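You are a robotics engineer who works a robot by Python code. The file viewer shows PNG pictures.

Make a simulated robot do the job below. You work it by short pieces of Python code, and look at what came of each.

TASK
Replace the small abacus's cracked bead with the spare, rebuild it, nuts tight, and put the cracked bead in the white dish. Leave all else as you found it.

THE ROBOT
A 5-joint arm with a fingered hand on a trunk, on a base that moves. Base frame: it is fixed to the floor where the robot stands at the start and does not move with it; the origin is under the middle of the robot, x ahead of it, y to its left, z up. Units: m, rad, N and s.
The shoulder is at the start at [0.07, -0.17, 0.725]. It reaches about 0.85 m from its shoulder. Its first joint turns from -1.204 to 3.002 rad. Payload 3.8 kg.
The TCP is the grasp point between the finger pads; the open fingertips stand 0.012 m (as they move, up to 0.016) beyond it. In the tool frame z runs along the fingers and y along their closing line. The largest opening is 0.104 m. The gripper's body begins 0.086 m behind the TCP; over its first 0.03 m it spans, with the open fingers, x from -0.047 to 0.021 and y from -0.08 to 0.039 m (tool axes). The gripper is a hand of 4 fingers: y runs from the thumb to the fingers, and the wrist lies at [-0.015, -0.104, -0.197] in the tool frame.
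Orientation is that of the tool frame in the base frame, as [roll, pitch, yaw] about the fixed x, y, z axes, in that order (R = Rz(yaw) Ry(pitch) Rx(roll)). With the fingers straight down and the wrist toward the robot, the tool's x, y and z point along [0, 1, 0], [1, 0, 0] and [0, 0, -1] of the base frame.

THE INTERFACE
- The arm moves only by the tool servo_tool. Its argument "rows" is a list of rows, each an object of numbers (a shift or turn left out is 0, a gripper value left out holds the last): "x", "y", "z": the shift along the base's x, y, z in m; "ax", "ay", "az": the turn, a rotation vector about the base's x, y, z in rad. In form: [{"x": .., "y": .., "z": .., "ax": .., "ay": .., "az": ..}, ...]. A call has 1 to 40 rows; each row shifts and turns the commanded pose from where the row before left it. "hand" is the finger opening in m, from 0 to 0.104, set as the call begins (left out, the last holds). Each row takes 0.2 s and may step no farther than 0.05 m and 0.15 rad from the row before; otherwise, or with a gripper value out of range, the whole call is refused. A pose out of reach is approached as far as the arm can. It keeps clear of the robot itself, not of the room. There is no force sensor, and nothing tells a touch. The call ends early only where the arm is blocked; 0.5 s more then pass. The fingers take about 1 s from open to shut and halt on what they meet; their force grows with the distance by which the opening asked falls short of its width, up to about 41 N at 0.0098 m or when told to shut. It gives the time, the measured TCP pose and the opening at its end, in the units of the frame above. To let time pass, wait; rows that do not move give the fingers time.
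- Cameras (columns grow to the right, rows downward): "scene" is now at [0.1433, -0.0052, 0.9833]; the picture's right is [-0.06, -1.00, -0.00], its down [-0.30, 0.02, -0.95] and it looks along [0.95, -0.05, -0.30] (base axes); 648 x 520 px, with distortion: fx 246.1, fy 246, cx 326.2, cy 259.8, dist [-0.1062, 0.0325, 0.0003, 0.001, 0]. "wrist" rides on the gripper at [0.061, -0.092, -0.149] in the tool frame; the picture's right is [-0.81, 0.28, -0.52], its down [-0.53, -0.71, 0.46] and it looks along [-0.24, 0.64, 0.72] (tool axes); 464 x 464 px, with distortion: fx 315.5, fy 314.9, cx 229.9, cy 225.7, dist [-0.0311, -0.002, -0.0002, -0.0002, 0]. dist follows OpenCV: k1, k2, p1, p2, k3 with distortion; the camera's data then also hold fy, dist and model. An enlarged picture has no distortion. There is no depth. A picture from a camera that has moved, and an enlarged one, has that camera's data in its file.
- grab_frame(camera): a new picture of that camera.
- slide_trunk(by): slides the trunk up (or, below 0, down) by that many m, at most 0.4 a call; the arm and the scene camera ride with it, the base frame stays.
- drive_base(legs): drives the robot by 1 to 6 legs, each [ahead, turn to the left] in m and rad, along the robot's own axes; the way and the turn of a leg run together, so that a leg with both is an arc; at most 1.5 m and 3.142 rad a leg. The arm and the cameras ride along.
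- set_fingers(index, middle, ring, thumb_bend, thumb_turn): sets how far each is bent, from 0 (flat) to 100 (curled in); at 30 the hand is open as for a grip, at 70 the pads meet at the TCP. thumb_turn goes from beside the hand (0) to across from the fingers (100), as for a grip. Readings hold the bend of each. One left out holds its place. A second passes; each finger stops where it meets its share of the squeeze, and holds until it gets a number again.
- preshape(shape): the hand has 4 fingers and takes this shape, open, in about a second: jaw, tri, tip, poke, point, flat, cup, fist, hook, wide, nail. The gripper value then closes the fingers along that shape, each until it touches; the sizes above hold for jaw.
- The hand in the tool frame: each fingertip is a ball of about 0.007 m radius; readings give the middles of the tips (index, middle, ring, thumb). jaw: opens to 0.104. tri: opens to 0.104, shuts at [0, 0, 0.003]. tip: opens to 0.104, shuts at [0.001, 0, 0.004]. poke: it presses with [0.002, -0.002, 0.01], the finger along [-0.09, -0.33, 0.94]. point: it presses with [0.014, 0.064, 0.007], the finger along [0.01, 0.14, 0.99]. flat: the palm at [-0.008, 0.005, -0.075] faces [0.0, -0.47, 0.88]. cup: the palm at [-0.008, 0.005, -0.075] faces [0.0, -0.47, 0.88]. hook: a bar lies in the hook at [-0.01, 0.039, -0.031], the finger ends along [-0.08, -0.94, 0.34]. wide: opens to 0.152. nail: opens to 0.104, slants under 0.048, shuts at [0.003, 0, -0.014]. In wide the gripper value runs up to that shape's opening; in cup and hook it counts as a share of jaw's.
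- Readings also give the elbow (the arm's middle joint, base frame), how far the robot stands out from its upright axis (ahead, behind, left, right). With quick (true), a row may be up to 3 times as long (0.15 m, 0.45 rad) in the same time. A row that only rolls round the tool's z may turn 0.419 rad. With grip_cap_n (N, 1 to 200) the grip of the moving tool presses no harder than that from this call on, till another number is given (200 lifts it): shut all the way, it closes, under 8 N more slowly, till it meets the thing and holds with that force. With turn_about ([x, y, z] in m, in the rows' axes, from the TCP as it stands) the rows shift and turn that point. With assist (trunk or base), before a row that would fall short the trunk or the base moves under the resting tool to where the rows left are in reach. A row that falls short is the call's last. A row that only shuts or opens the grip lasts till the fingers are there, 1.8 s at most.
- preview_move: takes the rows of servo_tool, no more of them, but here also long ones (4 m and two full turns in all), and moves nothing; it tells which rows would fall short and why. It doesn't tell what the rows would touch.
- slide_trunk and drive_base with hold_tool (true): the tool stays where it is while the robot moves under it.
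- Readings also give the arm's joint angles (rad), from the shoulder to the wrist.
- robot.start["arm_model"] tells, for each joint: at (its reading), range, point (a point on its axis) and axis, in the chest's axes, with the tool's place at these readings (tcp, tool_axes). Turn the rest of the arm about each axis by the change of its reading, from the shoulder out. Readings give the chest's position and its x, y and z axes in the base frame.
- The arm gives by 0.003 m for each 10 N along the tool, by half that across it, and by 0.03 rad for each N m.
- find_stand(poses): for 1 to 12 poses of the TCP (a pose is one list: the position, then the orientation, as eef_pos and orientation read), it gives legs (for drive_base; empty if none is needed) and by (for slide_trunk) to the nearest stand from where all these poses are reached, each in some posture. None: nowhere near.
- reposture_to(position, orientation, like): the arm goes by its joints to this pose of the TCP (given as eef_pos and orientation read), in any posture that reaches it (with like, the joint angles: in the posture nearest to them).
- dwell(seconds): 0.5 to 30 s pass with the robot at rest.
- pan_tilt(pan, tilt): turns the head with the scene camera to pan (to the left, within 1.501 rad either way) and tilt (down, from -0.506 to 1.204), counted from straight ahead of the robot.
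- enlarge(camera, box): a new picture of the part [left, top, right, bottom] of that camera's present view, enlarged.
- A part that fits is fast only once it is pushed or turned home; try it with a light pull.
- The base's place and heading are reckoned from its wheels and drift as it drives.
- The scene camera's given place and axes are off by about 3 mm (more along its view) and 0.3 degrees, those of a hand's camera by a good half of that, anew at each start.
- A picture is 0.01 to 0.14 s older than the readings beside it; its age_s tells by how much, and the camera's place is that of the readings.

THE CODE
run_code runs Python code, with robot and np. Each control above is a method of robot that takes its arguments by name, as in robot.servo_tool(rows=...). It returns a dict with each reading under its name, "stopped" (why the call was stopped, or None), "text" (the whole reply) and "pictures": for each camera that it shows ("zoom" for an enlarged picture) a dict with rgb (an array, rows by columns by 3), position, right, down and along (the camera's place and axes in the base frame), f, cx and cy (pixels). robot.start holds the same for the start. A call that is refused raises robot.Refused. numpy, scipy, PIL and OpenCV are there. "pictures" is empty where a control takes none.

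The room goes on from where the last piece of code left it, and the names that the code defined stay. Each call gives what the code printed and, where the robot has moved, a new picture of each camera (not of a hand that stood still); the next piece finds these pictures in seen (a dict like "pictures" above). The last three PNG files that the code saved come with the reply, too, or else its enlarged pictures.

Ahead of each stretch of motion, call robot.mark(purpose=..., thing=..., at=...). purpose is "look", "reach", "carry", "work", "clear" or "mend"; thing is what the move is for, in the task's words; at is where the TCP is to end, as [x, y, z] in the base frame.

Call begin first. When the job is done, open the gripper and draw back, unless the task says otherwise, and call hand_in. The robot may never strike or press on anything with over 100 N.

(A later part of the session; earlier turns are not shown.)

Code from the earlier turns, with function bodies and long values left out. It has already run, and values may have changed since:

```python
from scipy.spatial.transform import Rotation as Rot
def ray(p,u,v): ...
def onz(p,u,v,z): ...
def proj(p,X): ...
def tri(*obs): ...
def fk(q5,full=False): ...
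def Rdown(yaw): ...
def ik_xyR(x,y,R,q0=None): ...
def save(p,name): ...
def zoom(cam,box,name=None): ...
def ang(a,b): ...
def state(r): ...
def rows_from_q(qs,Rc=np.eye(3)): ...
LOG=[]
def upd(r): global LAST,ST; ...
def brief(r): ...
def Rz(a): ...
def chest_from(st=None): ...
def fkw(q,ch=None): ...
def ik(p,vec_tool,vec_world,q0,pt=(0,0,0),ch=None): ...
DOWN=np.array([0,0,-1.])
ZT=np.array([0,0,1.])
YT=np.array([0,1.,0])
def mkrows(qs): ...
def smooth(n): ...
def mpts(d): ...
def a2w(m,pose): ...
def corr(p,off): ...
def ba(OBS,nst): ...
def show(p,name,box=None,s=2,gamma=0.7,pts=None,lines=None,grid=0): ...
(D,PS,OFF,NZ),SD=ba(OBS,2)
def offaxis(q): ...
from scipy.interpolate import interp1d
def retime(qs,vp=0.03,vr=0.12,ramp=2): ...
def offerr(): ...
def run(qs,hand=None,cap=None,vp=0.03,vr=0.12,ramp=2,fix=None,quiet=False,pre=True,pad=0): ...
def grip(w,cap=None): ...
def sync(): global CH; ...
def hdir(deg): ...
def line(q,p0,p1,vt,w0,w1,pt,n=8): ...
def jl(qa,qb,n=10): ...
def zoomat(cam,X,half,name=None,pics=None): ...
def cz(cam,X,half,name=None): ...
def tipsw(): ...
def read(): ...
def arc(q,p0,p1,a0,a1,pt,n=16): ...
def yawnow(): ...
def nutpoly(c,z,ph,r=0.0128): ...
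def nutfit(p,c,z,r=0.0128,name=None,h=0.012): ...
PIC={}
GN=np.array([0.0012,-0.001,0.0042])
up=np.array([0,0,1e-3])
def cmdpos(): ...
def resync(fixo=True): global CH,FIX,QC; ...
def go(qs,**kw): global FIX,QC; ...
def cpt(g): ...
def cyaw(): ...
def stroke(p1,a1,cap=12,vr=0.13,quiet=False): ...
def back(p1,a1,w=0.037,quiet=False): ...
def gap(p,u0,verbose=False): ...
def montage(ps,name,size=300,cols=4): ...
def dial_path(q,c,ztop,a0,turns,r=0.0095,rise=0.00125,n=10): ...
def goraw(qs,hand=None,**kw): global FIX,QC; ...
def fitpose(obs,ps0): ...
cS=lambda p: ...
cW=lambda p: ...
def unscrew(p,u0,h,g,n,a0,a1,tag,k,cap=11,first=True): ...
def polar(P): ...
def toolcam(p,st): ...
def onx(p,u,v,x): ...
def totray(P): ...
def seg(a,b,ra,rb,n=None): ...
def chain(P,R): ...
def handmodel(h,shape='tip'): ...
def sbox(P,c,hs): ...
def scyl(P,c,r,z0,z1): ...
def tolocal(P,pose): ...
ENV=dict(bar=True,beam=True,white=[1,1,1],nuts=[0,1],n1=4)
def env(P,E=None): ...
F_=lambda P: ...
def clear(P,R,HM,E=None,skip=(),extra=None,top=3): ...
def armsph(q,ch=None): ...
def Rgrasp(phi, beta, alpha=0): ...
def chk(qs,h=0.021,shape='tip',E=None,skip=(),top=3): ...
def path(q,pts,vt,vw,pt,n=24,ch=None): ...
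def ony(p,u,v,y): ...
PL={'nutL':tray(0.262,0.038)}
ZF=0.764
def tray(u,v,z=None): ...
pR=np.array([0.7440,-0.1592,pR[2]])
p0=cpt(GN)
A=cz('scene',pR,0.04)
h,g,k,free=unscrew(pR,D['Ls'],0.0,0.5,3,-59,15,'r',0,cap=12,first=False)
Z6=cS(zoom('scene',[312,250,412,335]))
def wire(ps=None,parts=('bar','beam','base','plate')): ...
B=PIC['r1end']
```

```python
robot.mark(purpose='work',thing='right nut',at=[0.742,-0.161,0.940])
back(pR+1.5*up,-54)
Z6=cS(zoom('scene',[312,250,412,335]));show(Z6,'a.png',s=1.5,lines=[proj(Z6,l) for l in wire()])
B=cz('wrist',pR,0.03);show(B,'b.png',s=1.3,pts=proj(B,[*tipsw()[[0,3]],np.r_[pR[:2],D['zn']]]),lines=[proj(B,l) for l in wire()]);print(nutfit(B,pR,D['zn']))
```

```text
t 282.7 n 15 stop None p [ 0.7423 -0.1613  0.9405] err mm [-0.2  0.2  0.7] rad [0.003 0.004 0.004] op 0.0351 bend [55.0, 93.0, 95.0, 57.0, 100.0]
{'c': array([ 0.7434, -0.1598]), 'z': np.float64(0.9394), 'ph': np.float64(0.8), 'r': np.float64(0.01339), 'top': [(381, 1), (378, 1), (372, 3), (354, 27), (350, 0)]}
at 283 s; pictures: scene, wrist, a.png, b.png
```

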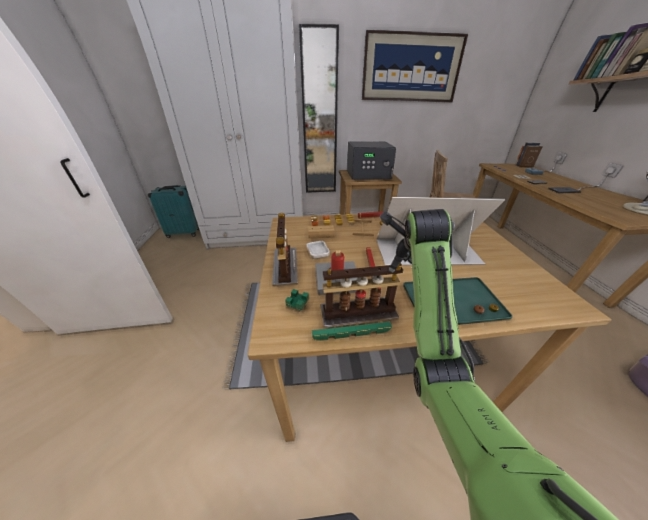

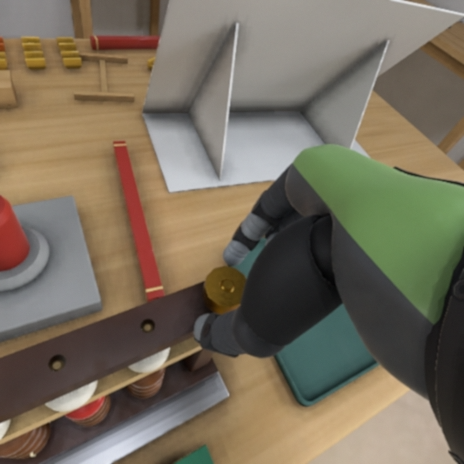

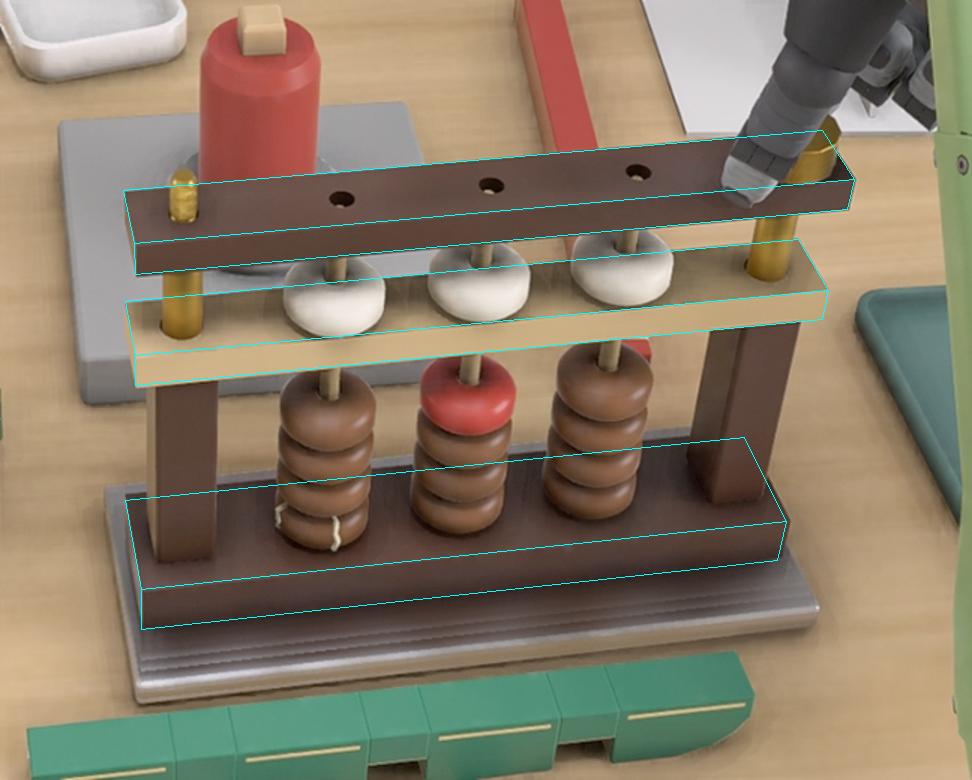

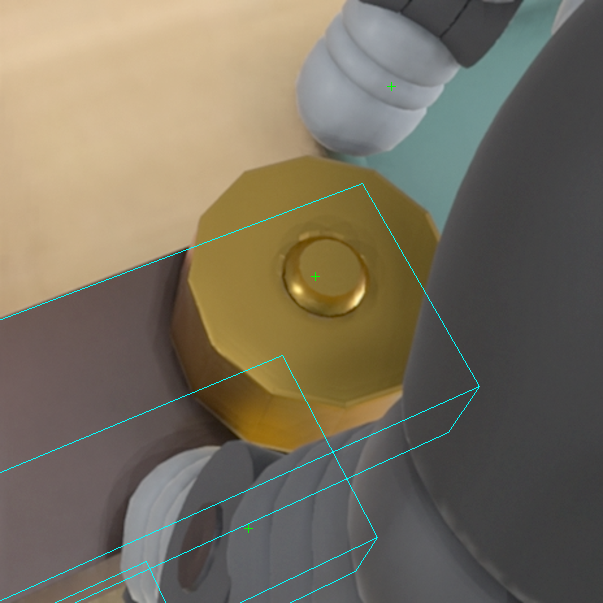

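```python
def unscrew(p,u0,h,g,n,a0,a1,tag,k,cap=11,first=True,hmin=1.2,per=0.27):
    ms=[];free=False
    for i in range(n):
        k+=1;hh=max(h-1.0,hmin)
        if i>0 or first: back(p+hh*up,a0,quiet=True)
        o=stroke(p+(hh+(2.5 if h>5.0 else 0.6))*up,a1,cap=cap,quiet=True);h+=per
        B=cz('wrist',p+h*up,0.03);PIC[f'{tag}{k}end']=B;ms.append(B)
        g2=gap(B,u0);bd=[(L['bend'][0],L['bend'][3]) for L in LOG[-2:]]
        print(k,o,'h',round(h,2),'gap',g2,'phase',nutfit(B,p,D['zn']+h*1e-3)['ph'],'t',LAST['time'],bd,'tipx',[(L['tips'][0][0],L['tips'][3][0]) for L in LOG[-2:]],'err',((ST['p']-fkw(QC)[0])*1e3).round(1))
        if not (abs(g2-g)<1.1) or min(o)<0.014 or abs(bd[0][0]-bd[0][1])>6: free=True;break
        g=g2
    montage(ms,'a.png',size=350,cols=3);return h,g,k,free
pR[:2]=[0.7438,-0.1594]
robot.mark(purpose='work',thing='right nut',at=[0.744,-0.157,0.941])
h,g,k,free=unscrew(pR,D['Ls'],0.25,0.9,6,-54,18,'r',1,first=False);print(free)
```

```text
2 (0.0197, 0.02) h 0.52 gap 1.21 phase 9.3 t 287.3 [(61.0, 62.0), (64.0, 62.0)] tipx [(0.0002, 0.0001), (0.0007, 0.001)] err [-0.6 -0.2 -0.5]
3 (0.0254, 0.0223) h 0.79 gap 1.21 phase 12.8 t 297.0 [(61.0, 61.0), (63.0, 63.0)] tipx [(-0.0007, 0.0), (0.0013, 0.0013)] err [-1.6 -0.1 -1.1]
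4 (0.0189, 0.018) h 1.06 gap 2.16 phase 19.7 t 306.3 [(62.0, 61.0), (64.0, 61.0)] tipx [(0.0001, -0.0003), (0.0004, 0.0007)] err [-1.5 -0.7 -0.1]
5 (0.0189, 0.0185) h 1.33 gap 1.36 phase 25.4 t 315.2 [(62.0, 61.0), (64.0, 61.0)] tipx [(0.0006, 0.0001), (0.0018, 0.0019)] err [-1.5  1.1 -1.4]
6 (0.0175, 0.0185) h 1.6 gap 1.76 phase 6.3 t 324.4 [(61.0, 62.0), (64.0, 61.0)] tipx [(0.0, 0.0001), (0.001, 0.0017)] err [ 0.2 -0.5 -1.7]
7 (0.0211, 0.02) h 1.87 gap 1.71 phase 12.0 t 333.2 [(61.0, 61.0), (64.0, 60.0)] tipx [(0.0003, 0.0004), (0.0007, 0.0023)] err [ 0.   0.5 -0.2]
False
at 333 s; pictures: scene, wrist, a.png
```

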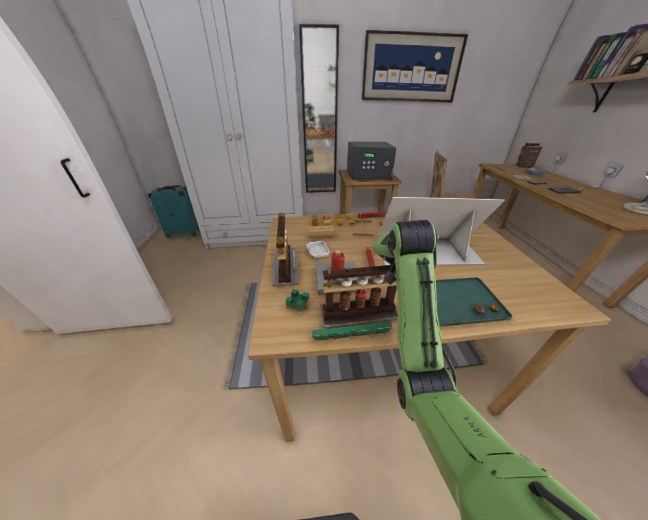

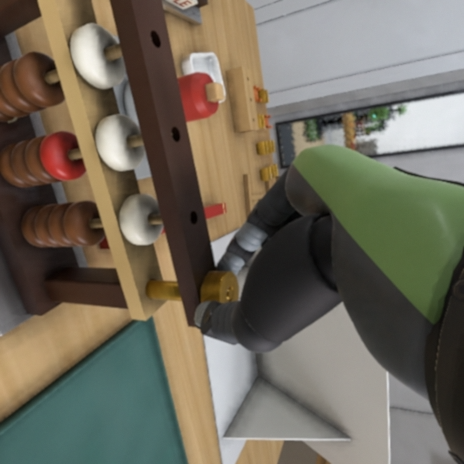

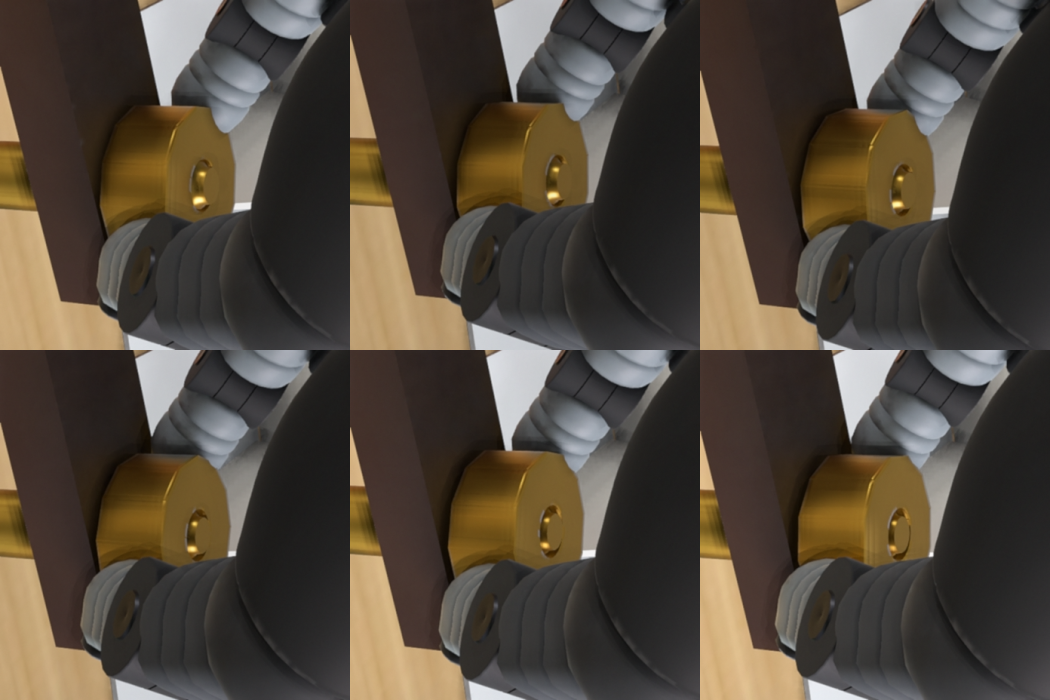

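```python
resync()
robot.mark(purpose='work',thing='right nut',at=[0.744,-0.157,0.942])
h,g,k,free=unscrew(pR,D['Ls'],1.65,2.0,9,-58,20,'r',k,per=0.26);print(free)
```

```text
resync cmd-read mm [ 0.6  0.1 -0. ] CH [0.15   0.2145 1.1047] fix [ 0.0052 -0.0013  0.0056]
8 (0.0214, 0.0188) h 1.91 gap 2.56 phase 22.1 t 342.5 [(61.0, 61.0), (64.0, 61.0)] tipx [(0.0001, 0.0), (0.001, 0.0)] err [-0.9  0.6 -0.9]
9 (0.0216, 0.0213) h 2.17 gap 2.46 phase 1.1 t 352.2 [(60.0, 63.0), (64.0, 62.0)] tipx [(-0.0001, 0.0002), (0.0009, 0.0019)] err [-0.   0.8 -0.1]
10 (0.0228, 0.0233) h 2.43 gap 2.61 phase 10.9 t 361.8 [(59.0, 62.0), (64.0, 61.0)] tipx [(0.0002, -0.001), (0.0009, 0.001)] err [-1.4 -0.6 -0.3]
11 (0.0198, 0.0187) h 2.69 gap 2.56 phase 16.5 t 371.3 [(60.0, 62.0), (63.0, 62.0)] tipx [(-0.0007, 0.0002), (-0.0005, 0.0013)] err [-0.8  1.2 -0.5]
12 (0.0194, 0.0185) h 2.95 gap 3.81 phase 23.0 t 380.4 [(60.0, 62.0), (63.0, 62.0)] tipx [(0.0001, 0.0004), (0.0004, 0.0007)] err [-0.1 -1.2 -0.7]
True
at 380 s; pictures: scene, wrist, a.png
```

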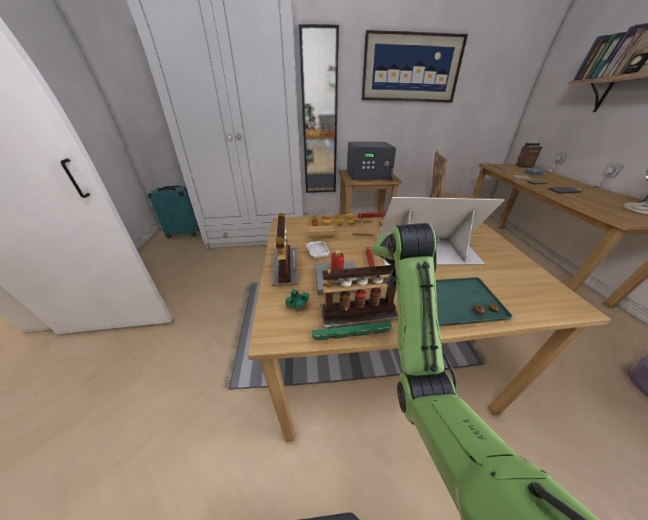

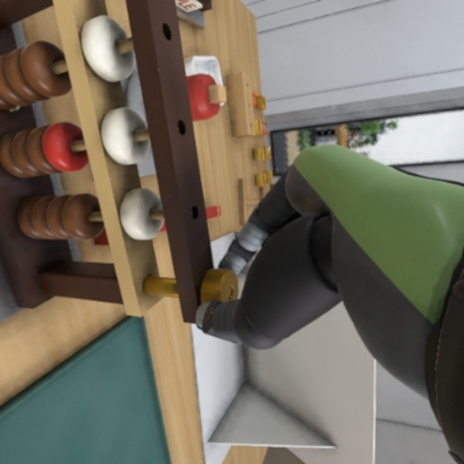

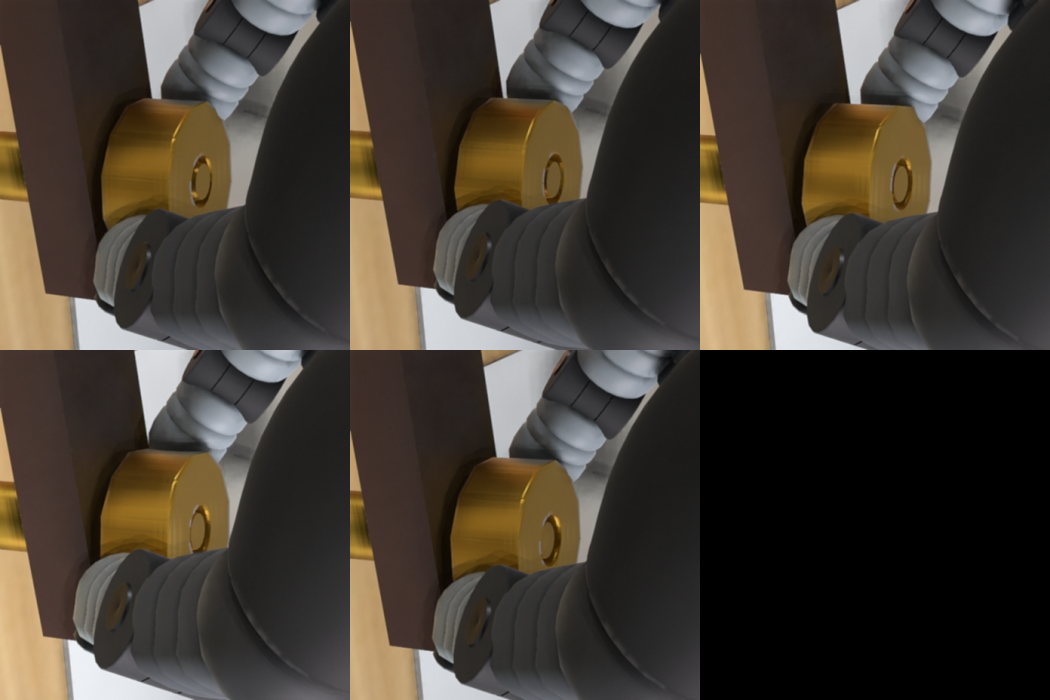

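```python
def unscrew(p,u0,h,n,a0,a1,tag,k,cap=11,first=True,hmin=1.2,per=0.25):
    ms=[];free=False
    for i in range(n):
        k+=1;hh=max(h-0.7,hmin)
        if i>0 or first: back(p+hh*up,a0,quiet=True)
        o=stroke(p+(hh+(2.8 if h>5.0 else 0.6))*up,a1,cap=cap,quiet=True);h+=per
        B=cz('wrist',p+h*up,0.03);PIC[f'{tag}{k}end']=B;ms.append(B)
        g2=gap(B,u0);bd=[(L['bend'][0],L['bend'][3]) for L in LOG[-2:]]
        print(k,o,'h',round(h,2),'gap',g2,'phase',nutfit(B,p,D['zn']+h*1e-3)['ph'],'t',LAST['time'],bd,'tipx',[(L['tips'][0][0],L['tips'][3][0]) for L in LOG[-2:]],'err',((ST['p']-fkw(QC)[0])*1e3).round(1))
        if not (-1.0<g2-h<1.6) or min(o)<0.014 or abs(bd[0][0]-bd[0][1])>6: free=True;break
    montage(ms,'a.png',size=300,cols=4);return h,k,free
robot.mark(purpose='work',thing='right nut',at=[0.744,-0.157,0.944])
h,k,free=unscrew(pR,D['Ls'],2.85,8,-58,20,'r',k);print(free)
```

```text
13 (0.0226, 0.0207) h 3.1 gap 3.56 phase 10.8 t 389.7 [(61.0, 61.0), (63.0, 61.0)] tipx [(0.0002, 0.0005), (0.0013, 0.001)] err [-0.6 -0.6 -1.6]
14 (0.0225, 0.0206) h 3.35 gap 4.21 phase 11.7 t 399.2 [(62.0, 61.0), (64.0, 60.0)] tipx [(0.0013, -0.0006), (-0.0002, 0.001)] err [-0.7  0.2 -1.7]
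15 (0.022, 0.0215) h 3.6 gap 3.16 phase 8.5 t 409.1 [(62.0, 62.0), (63.0, 62.0)] tipx [(0.0014, -0.0004), (0.0, 0.0012)] err [-1.1 -0.9 -2.3]
16 (0.0237, 0.0221) h 3.85 gap 3.31 phase 7.2 t 419.1 [(62.0, 61.0), (64.0, 62.0)] tipx [(0.0008, -0.0002), (-0.0008, 0.001)] err [-0.6  0.3 -2. ]
17 (0.0225, 0.0222) h 4.1 gap 4.06 phase 21.0 t 428.5 [(62.0, 61.0), (65.0, 61.0)] tipx [(0.0007, -0.0007), (0.001, 0.001)] err [ 1.2 -0.9 -0.6]
18 (0.0206, 0.0204) h 4.35 gap 4.06 phase 29.4 t 438.1 [(62.0, 61.0), (64.0, 61.0)] tipx [(-0.0001, 0.0), (0.0012, 0.0021)] err [ 0.2  0.9 -2.1]
19 (0.0205, 0.0192) h 4.6 gap 4.06 phase 10.0 t 447.9 [(63.0, 62.0), (64.0, 61.0)] tipx [(-0.0003, 0.0001), (0.0009, 0.001)] err [ 0.4 -0.3 -1.1]
20 (0.0222, 0.0198) h 4.85 gap 4.46 phase 28.7 t 457.3 [(62.0, 61.0), (64.0, 61.0)] tipx [(0.0002, -0.0001), (-0.0001, 0.0018)] err [-0.  -0.5 -1.9]
False
at 457 s; pictures: scene, wrist, a.png
```

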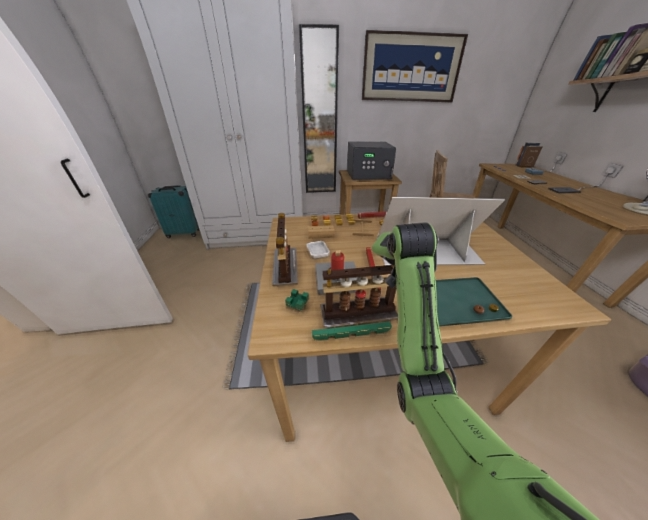

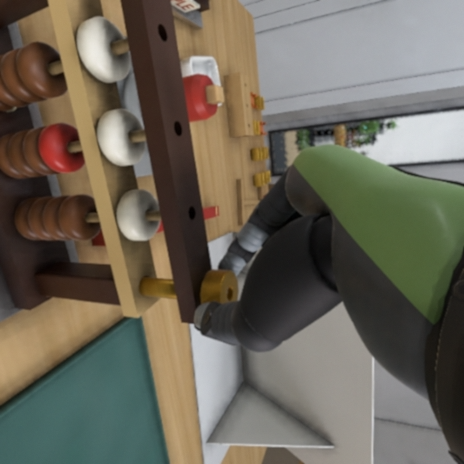

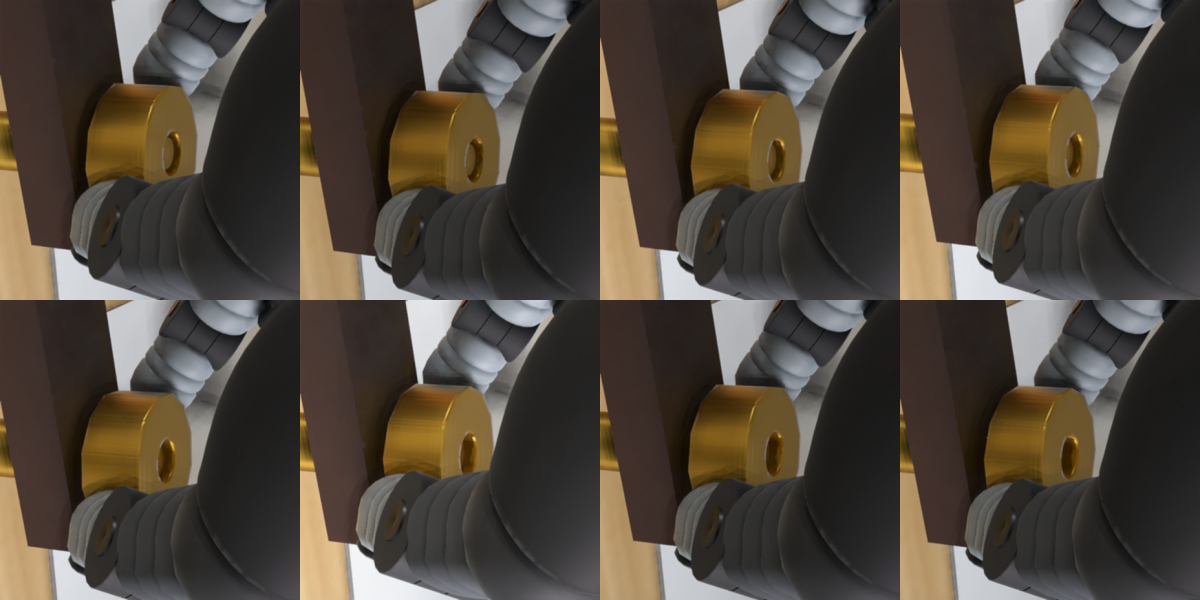

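```python
resync()
robot.mark(purpose='work',thing='right nut',at=[0.744,-0.157,0.946])
h,k,free=unscrew(pR,D['Ls'],4.3,5,-58,20,'r',k);print(free)
```

```text
resync cmd-read mm [ 1.3 -0.6  0.1] CH [0.1499 0.2139 1.1036] fix None
21 (0.0232, 0.0214) h 4.55 gap 21.56 phase 15.6 t 466.9 [(61.0, 62.0), (65.0, 63.0)] tipx [(0.001, 0.0005), (0.0009, -0.0003)] err [-1.3  0.   1.8]
True
at 467 s; pictures: scene, wrist, a.png
```

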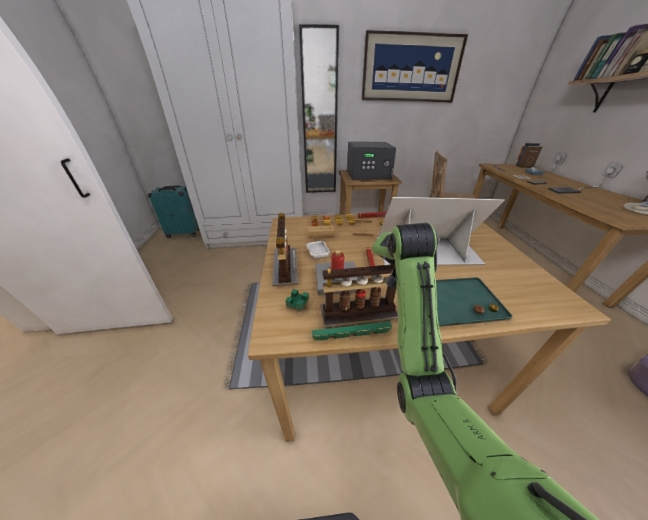

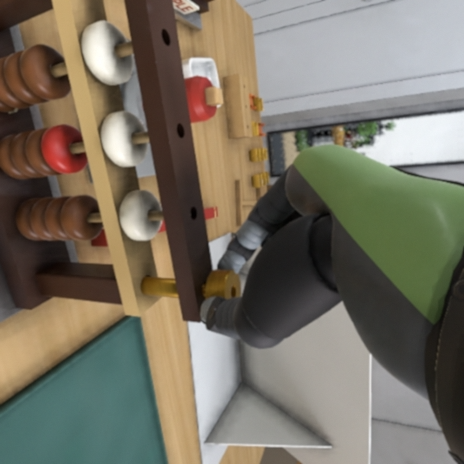

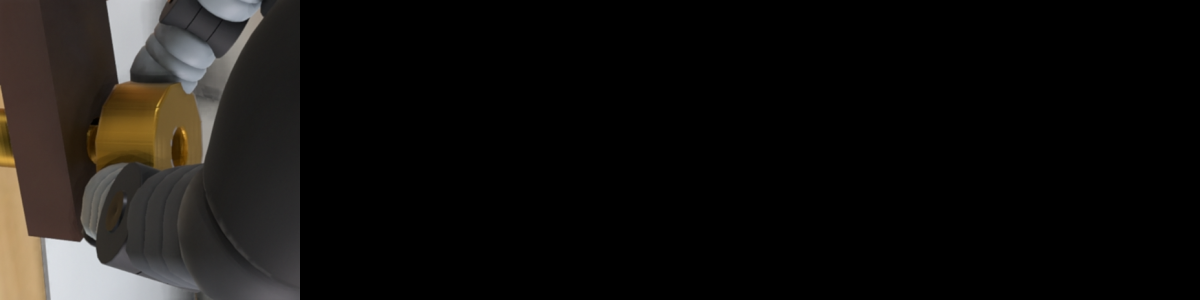

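```python
show(PIC['r21end'],'a.png',s=1.3)
p0=cpt(GN)
robot.mark(purpose='carry',thing='right nut',at=list(map(float,fkw(QC)[0]+4*up)))
go(line(QC,p0,p0+4*up,YT,hdir(20),hdir(20),GN,4),vp=0.0015,ramp=0)
B=cz('wrist',pR+8*up,0.03);show(B,'b.png',s=1.3)
```

```text
t 468.1 n 3 stop None p [ 0.7435 -0.1573  0.9466] err mm [-0.6  0.1 -0.4] rad [0.    0.001 0.005] op 0.0205 bend [68.0, 100.0, 100.0, 63.0, 100.0]
at 468 s; pictures: scene, wrist, a.png, b.png
```

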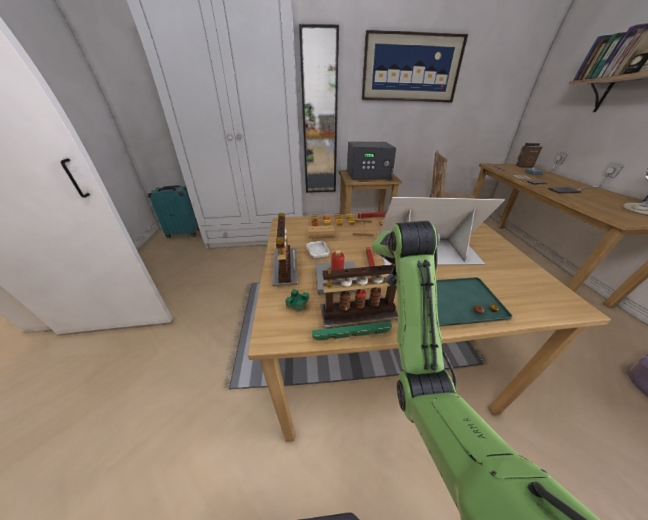

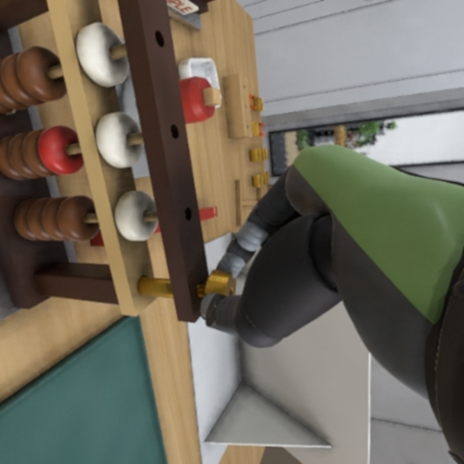

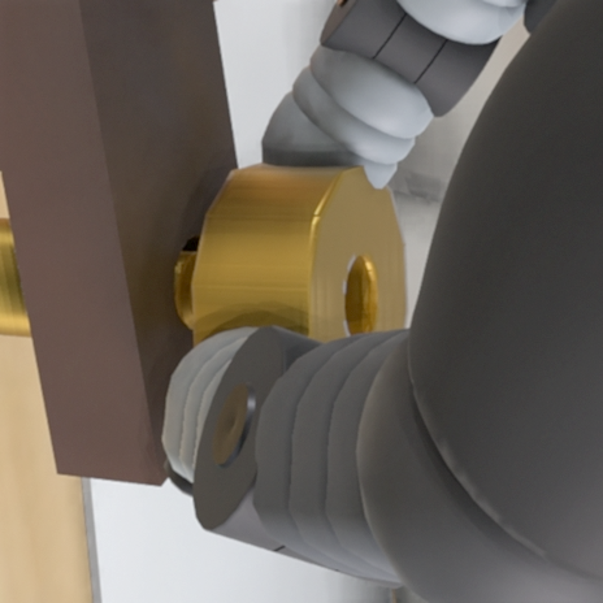

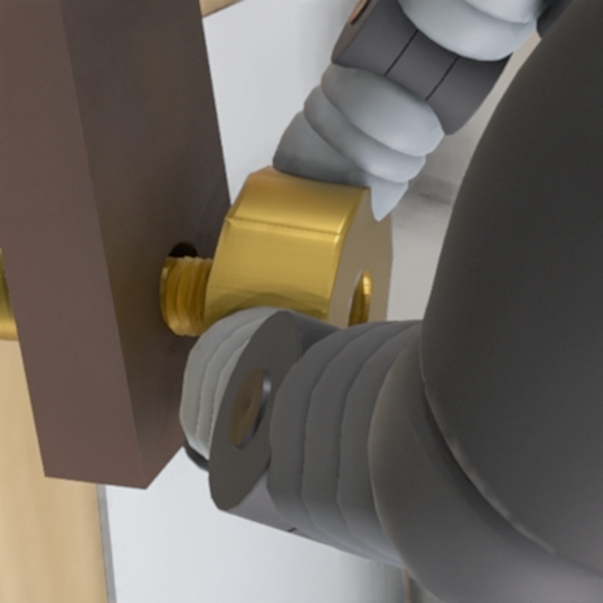

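```python
robot.mark(purpose='mend',thing='right nut',at=[0.744,-0.159,0.943])
p0=cpt(GN)
go(line(QC,p0,p0-5*up,YT,hdir(20),hdir(20),GN,4),vp=0.002,ramp=0)
back(pR+4.0*up,-27)
B=cz('wrist',pR+5*up,0.03);show(B,'a.png',s=1.3,pts=proj(B,[*tipsw()[[0,3]],np.r_[pR[:2],D['zn']+0.0045]]));print(nutfit(B,pR,D['zn']+0.0045))
A=cz('scene',pR+3*up,0.03);show(A,'b.png',s=1.2)
```

```text
t 469.2 n 3 stop None p [ 0.7432 -0.1559  0.9452] err mm [-0.9  1.5  3.2] rad [-0.003 -0.006  0.004] op 0.0204 bend [68.0, 100.0, 100.0, 63.0, 100.0]
t 472.9 n 12 stop None p [ 0.7433 -0.1611  0.942 ] err mm [-0.9 -0.2 -1. ] rad [ 0.    -0.005  0.   ] op 0.0357 bend [55.0, 93.0, 95.0, 56.0, 100.0]
{'c': array([ 0.7438, -0.1602]), 'z': np.float64(0.9449), 'ph': np.float64(6.1), 'r': np.float64(0.01323), 'top': [(505, 6), (504, 6), (495, 7), (490, 5), (488, 8)]}
at 473 s; pictures: scene, wrist, a.png, b.png
```

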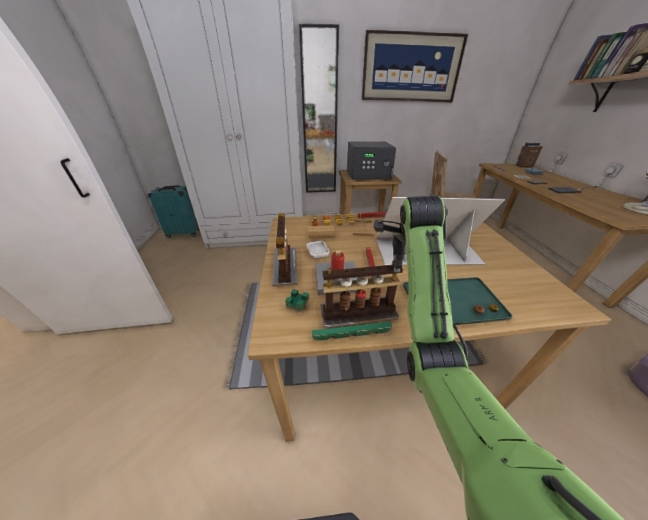

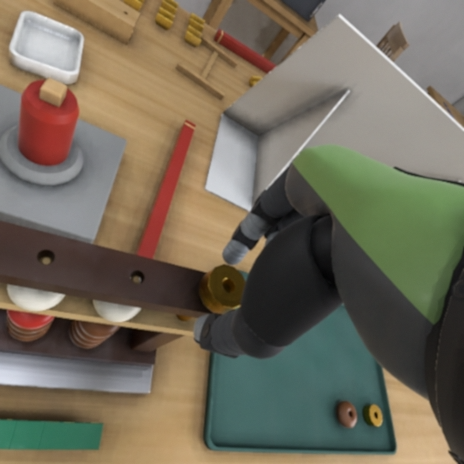

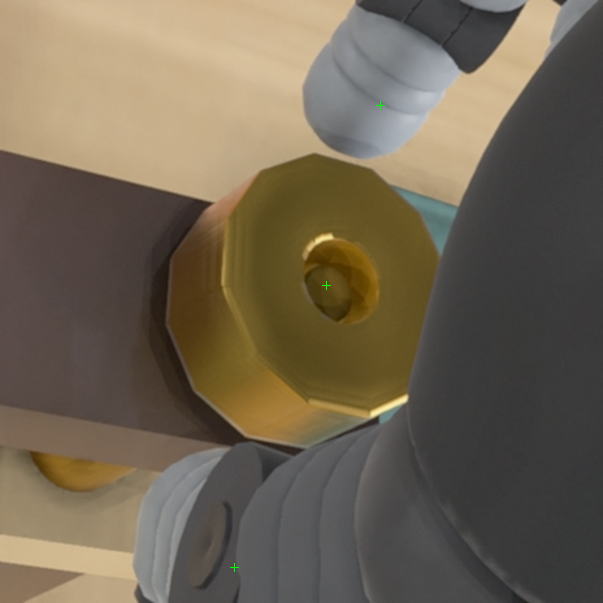

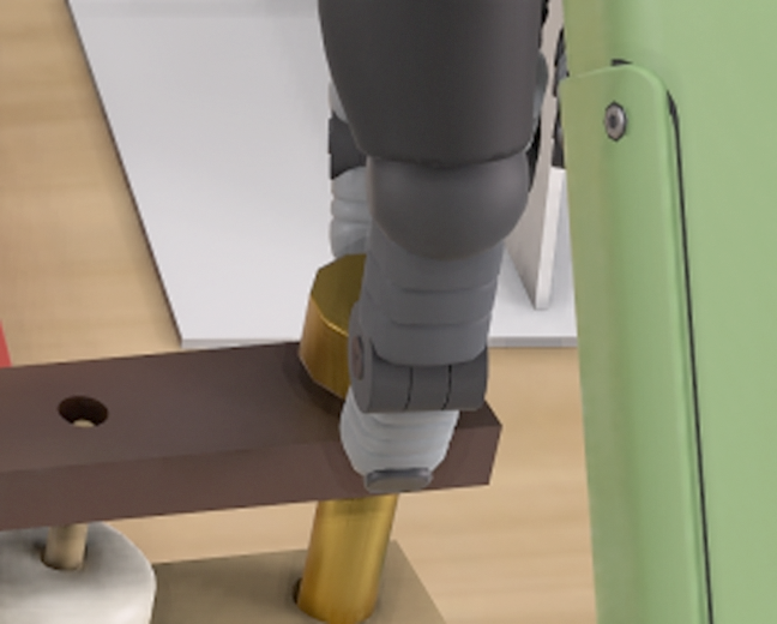

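```python
robot.mark(purpose='carry',thing='right nut',at=list(map(float,fkw(QC)[0]+6*up)))
grip(0,cap=7)
p0=cpt(GN)
go(line(QC,p0,p0+5*up,ZT,DOWN,DOWN,GN,4),vp=0.002,ramp=0)
B=cz('wrist',pR+9*up,0.03);show(B,'a.png',s=1.3)
A=cz('scene',pR+3*up,0.03);show(A,'b.png',s=1.2)
```

```text
t 474.2 grip 0 stop None p [ 0.7453 -0.1608  0.943 ] op 0.0184 bend [62.0, 95.0, 98.0, 62.0, 100.0] tips [0.0003, 0.016, 0.0037] [0.0003, -0.0193, 0.0028]
t 475.1 n 3 stop None p [ 0.7444 -0.1621  0.9477] err mm [ 0.3 -1.2 -0.2] rad [-0.003 -0.001  0.005] op 0.0183 bend [62.0, 100.0, 100.0, 61.0, 100.0]
at 475 s; pictures: scene, wrist, a.png, b.png
```

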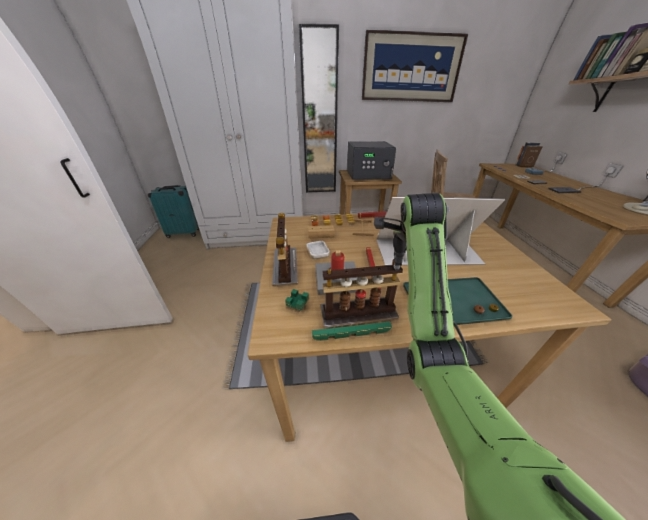

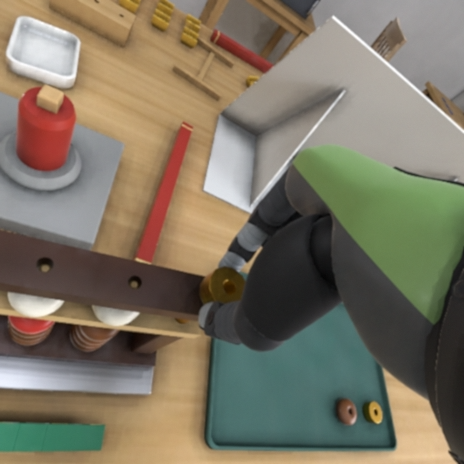

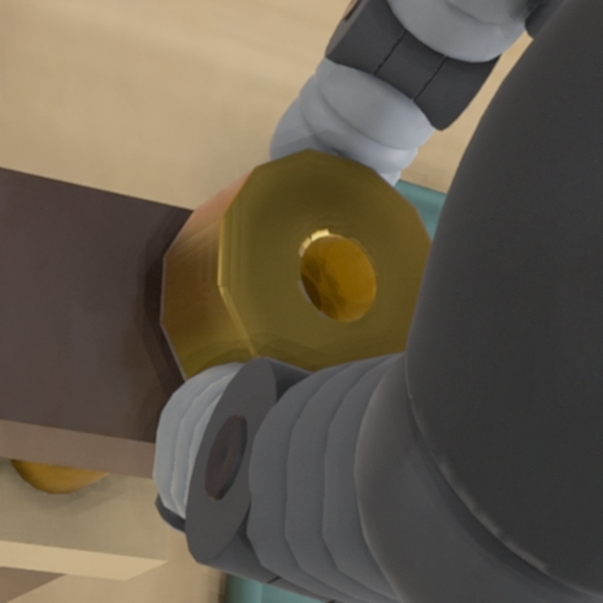

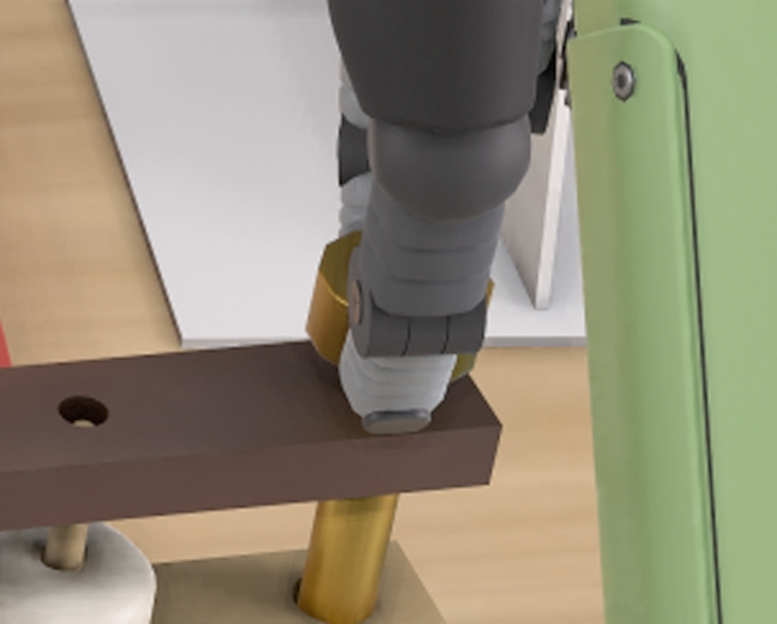

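```python
ENV['nuts']=[0,0]
p0=cpt(GN);tg=tray(0.203,0.102,ZF+0.0085)
q1=line(QC,p0,p0+12*up,ZT,DOWN,DOWN,GN,3)
q2=path(q1[-1],[p0+12*up,p0+[-0.005,-0.04,0.025],[0.715,-0.33,0.93],tg+[0,0.004,0.05],tg+[0,0,0.012]],ZT,DOWN,GN)
q3=line(q2[-1],tg+[0,0,0.012],tg,ZT,DOWN,DOWN,GN,3)
print(chk(q1+q2+q3,skip=('table',)))
robot.mark(purpose='carry',thing='right nut',at=list(map(float,fkw(q3[-1])[0])))
def profile(parts):
    # parts: list of (qs, vp); one flowing row sequence with per-part speed
    qs=[QC];v=[]
    for q_,vp in parts: qs+=list(q_);v+=[vp]*len(q_)
    qs=np.array(qs);f=interp1d(np.arange(len(qs)),qs,axis=0);u=np.linspace(0,len(qs)-1,6*len(qs));Q=f(u);Ts=[fk(q) for q in Q]
    vv=np.array([v[min(int(a),len(v)-1)] for a in (u[:-1]+u[1:])/2])
    ds=np.array([max(np.linalg.norm(B[:3,3]-A[:3,3]),0.27*Rot.from_matrix(B[:3,:3]@A[:3,:3].T).magnitude(),0.17*np.abs(b-a).max(),1e-7) for A,B,a,b in zip(Ts[:-1],Ts[1:],Q[:-1],Q[1:])])
    acc=0.009;w=np.minimum(vv,0.038);prev=0.002
    for i in range(len(w)): w[i]=prev=min(w[i],np.sqrt(prev**2+2*acc*ds[i]))
    prev=0.002
    for i in range(len(w))[::-1]: w[i]=prev=min(w[i],np.sqrt(prev**2+2*acc*ds[i]))
    t=np.r_[0,np.cumsum(ds/w)];n=int(np.ceil(t[-1]))
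    return list(interp1d(t,Q,axis=0)(np.minimum(np.linspace(0,t[-1],n+1)[1:],t[-1])))
def flow(parts,hand=None,pad=0,**kw):
    qs=[QC.copy()]*pad+profile(parts)
    while len(qs)>40: goraw(qs[:len(qs)//2],hand=hand,**kw);qs=qs[len(qs)//2:]
    return goraw(qs,hand=hand,**kw)
flow([(q1,0.005),(q2,0.035),(q3,0.005)])
B=cz('wrist',tg,0.05,'b.png')
```

```text
[(9.1, 'thumb', 'postR', 0), (13.5, 'thumb', 'bar', 0), (42.6, 'thumb', 'rod3', 0)]
t 479.3 n 19 stop None p [ 0.7037 -0.4425  0.7761] err [ 1.   0.1 -0.6] bend [62.0, 100.0, 100.0, 61.0, 100.0] tip [0.0003, 0.016, 0.0037]
at 479 s; pictures: scene, wrist, b.png
```

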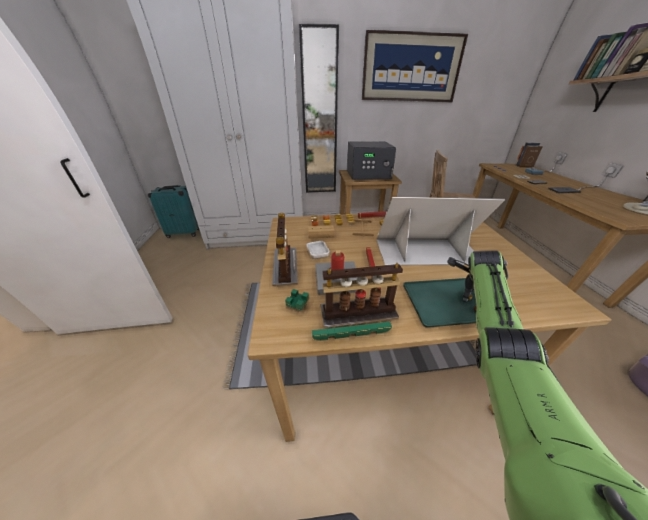

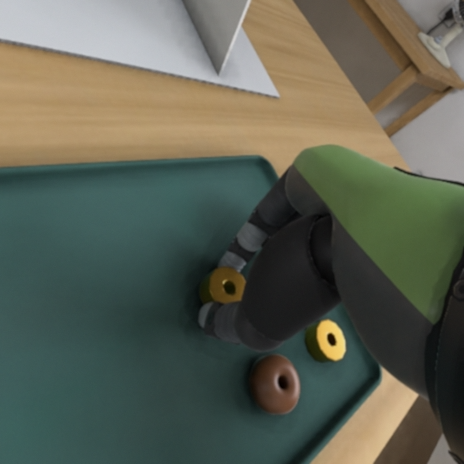

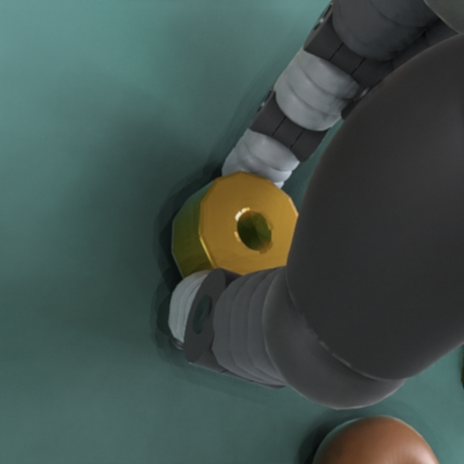

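```python
robot.mark(purpose='clear',thing='right nut',at=list(map(float,fkw(QC)[0]+[0,0,0.03])))
p0=cpt(GN);PL['nutR']=np.r_[p0[:2],ZF]
go(line(QC,p0,p0-1.5*up,ZT,DOWN,DOWN,GN,2),vp=0.002,ramp=0);grip(0.04)
resync()
p0=cpt(GN);NRM=hdir(np.degrees(PS[1][2]));GB=np.array([0,-0.001,0.0042])
cB=a2w((0,0,D['zb']-0.005),PS[1])
q1=line(QC,p0,p0+20*up,ZT,DOWN,DOWN,GB,3)
q2=path(q1[-1],[p0+20*up,p0+[0,0.015,0.08],[0.725,-0.26,0.965],cB+[0,-0.03,0.055],cB+[0,0,0.05]],YT,NRM,GB)
print(chk(q1+q2,h=0.028,skip=('table',)),np.degrees(np.arcsin(fkw(q2[-1])[1][2,0])))
robot.mark(purpose='reach',thing='top bar',at=list(map(float,fkw(q2[-1])[0]-[0,0,0.05])))
flow([(q1,0.012),(q2,0.038)])
r=upd(robot.preshape(shape='tri'));brief(r);print(r['fingertips'])
B=cz('wrist',cB,0.09);show(B,'b.png',s=1.5,lines=[proj(B,l) for l in wire()])
A=cz('scene',cB,0.09);show(A,'a.png',s=1.3,lines=[proj(A,l) for l in wire()])
PIC['tray2']=cz('scene',tray(0.2,0.07),0.08,'c.png')
```

```text
t 479.6 n 1 stop None p [ 0.7037 -0.4425  0.7761] err mm [1.  0.1 0.9] rad [ 0.002 -0.    -0.001] op 0.018 bend [62.0, 100.0, 100.0, 61.0, 100.0]
t 481.3 grip 0.04 stop None p [ 0.702  -0.4433  0.7748] op 0.0383 bend [60.0, 95.0, 97.0, 57.0, 100.0] tips [0.001, 0.0222, 0.002] [0.0002, -0.0198, 0.0015]
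resync cmd-read mm [0.9 0.3 0.1] CH [0.1505 0.2136 1.1028] fix None
[(29.4, 'thumb', 'postR', 21), (38.7, 'thumb', 'bar', 26), (46.1, 'thumb', 'rod2', 26)] -2.118536185716256
t 485.3 n 17 stop None p [ 0.7599 -0.0664  0.977 ] err [ 1.2 -0.3  1.1] bend [55.0, 93.0, 95.0, 56.0, 100.0] tip [0.0005, 0.0268, 0.0043]
t 486.2 stopped None p [0.7599, -0.0662, 0.9769] o [-3.14, 0.035, 1.423] q [ 1.011  0.007  1.578 -1.944 -0.054] op 0.0967 bend [32.0, 33.0, 95.0, 34.0, 98.0] chest [0.1494, 0.2129, 1.1037]
[[0.008, 0.0554, 0.0037], [-0.0093, 0.055, 0.0055], [-0.0253, -0.0072, -0.0556], [-0.0003, -0.0583, 0.0028]]
at 490 s; pictures: scene, wrist, b.png, a.png, c.png
```

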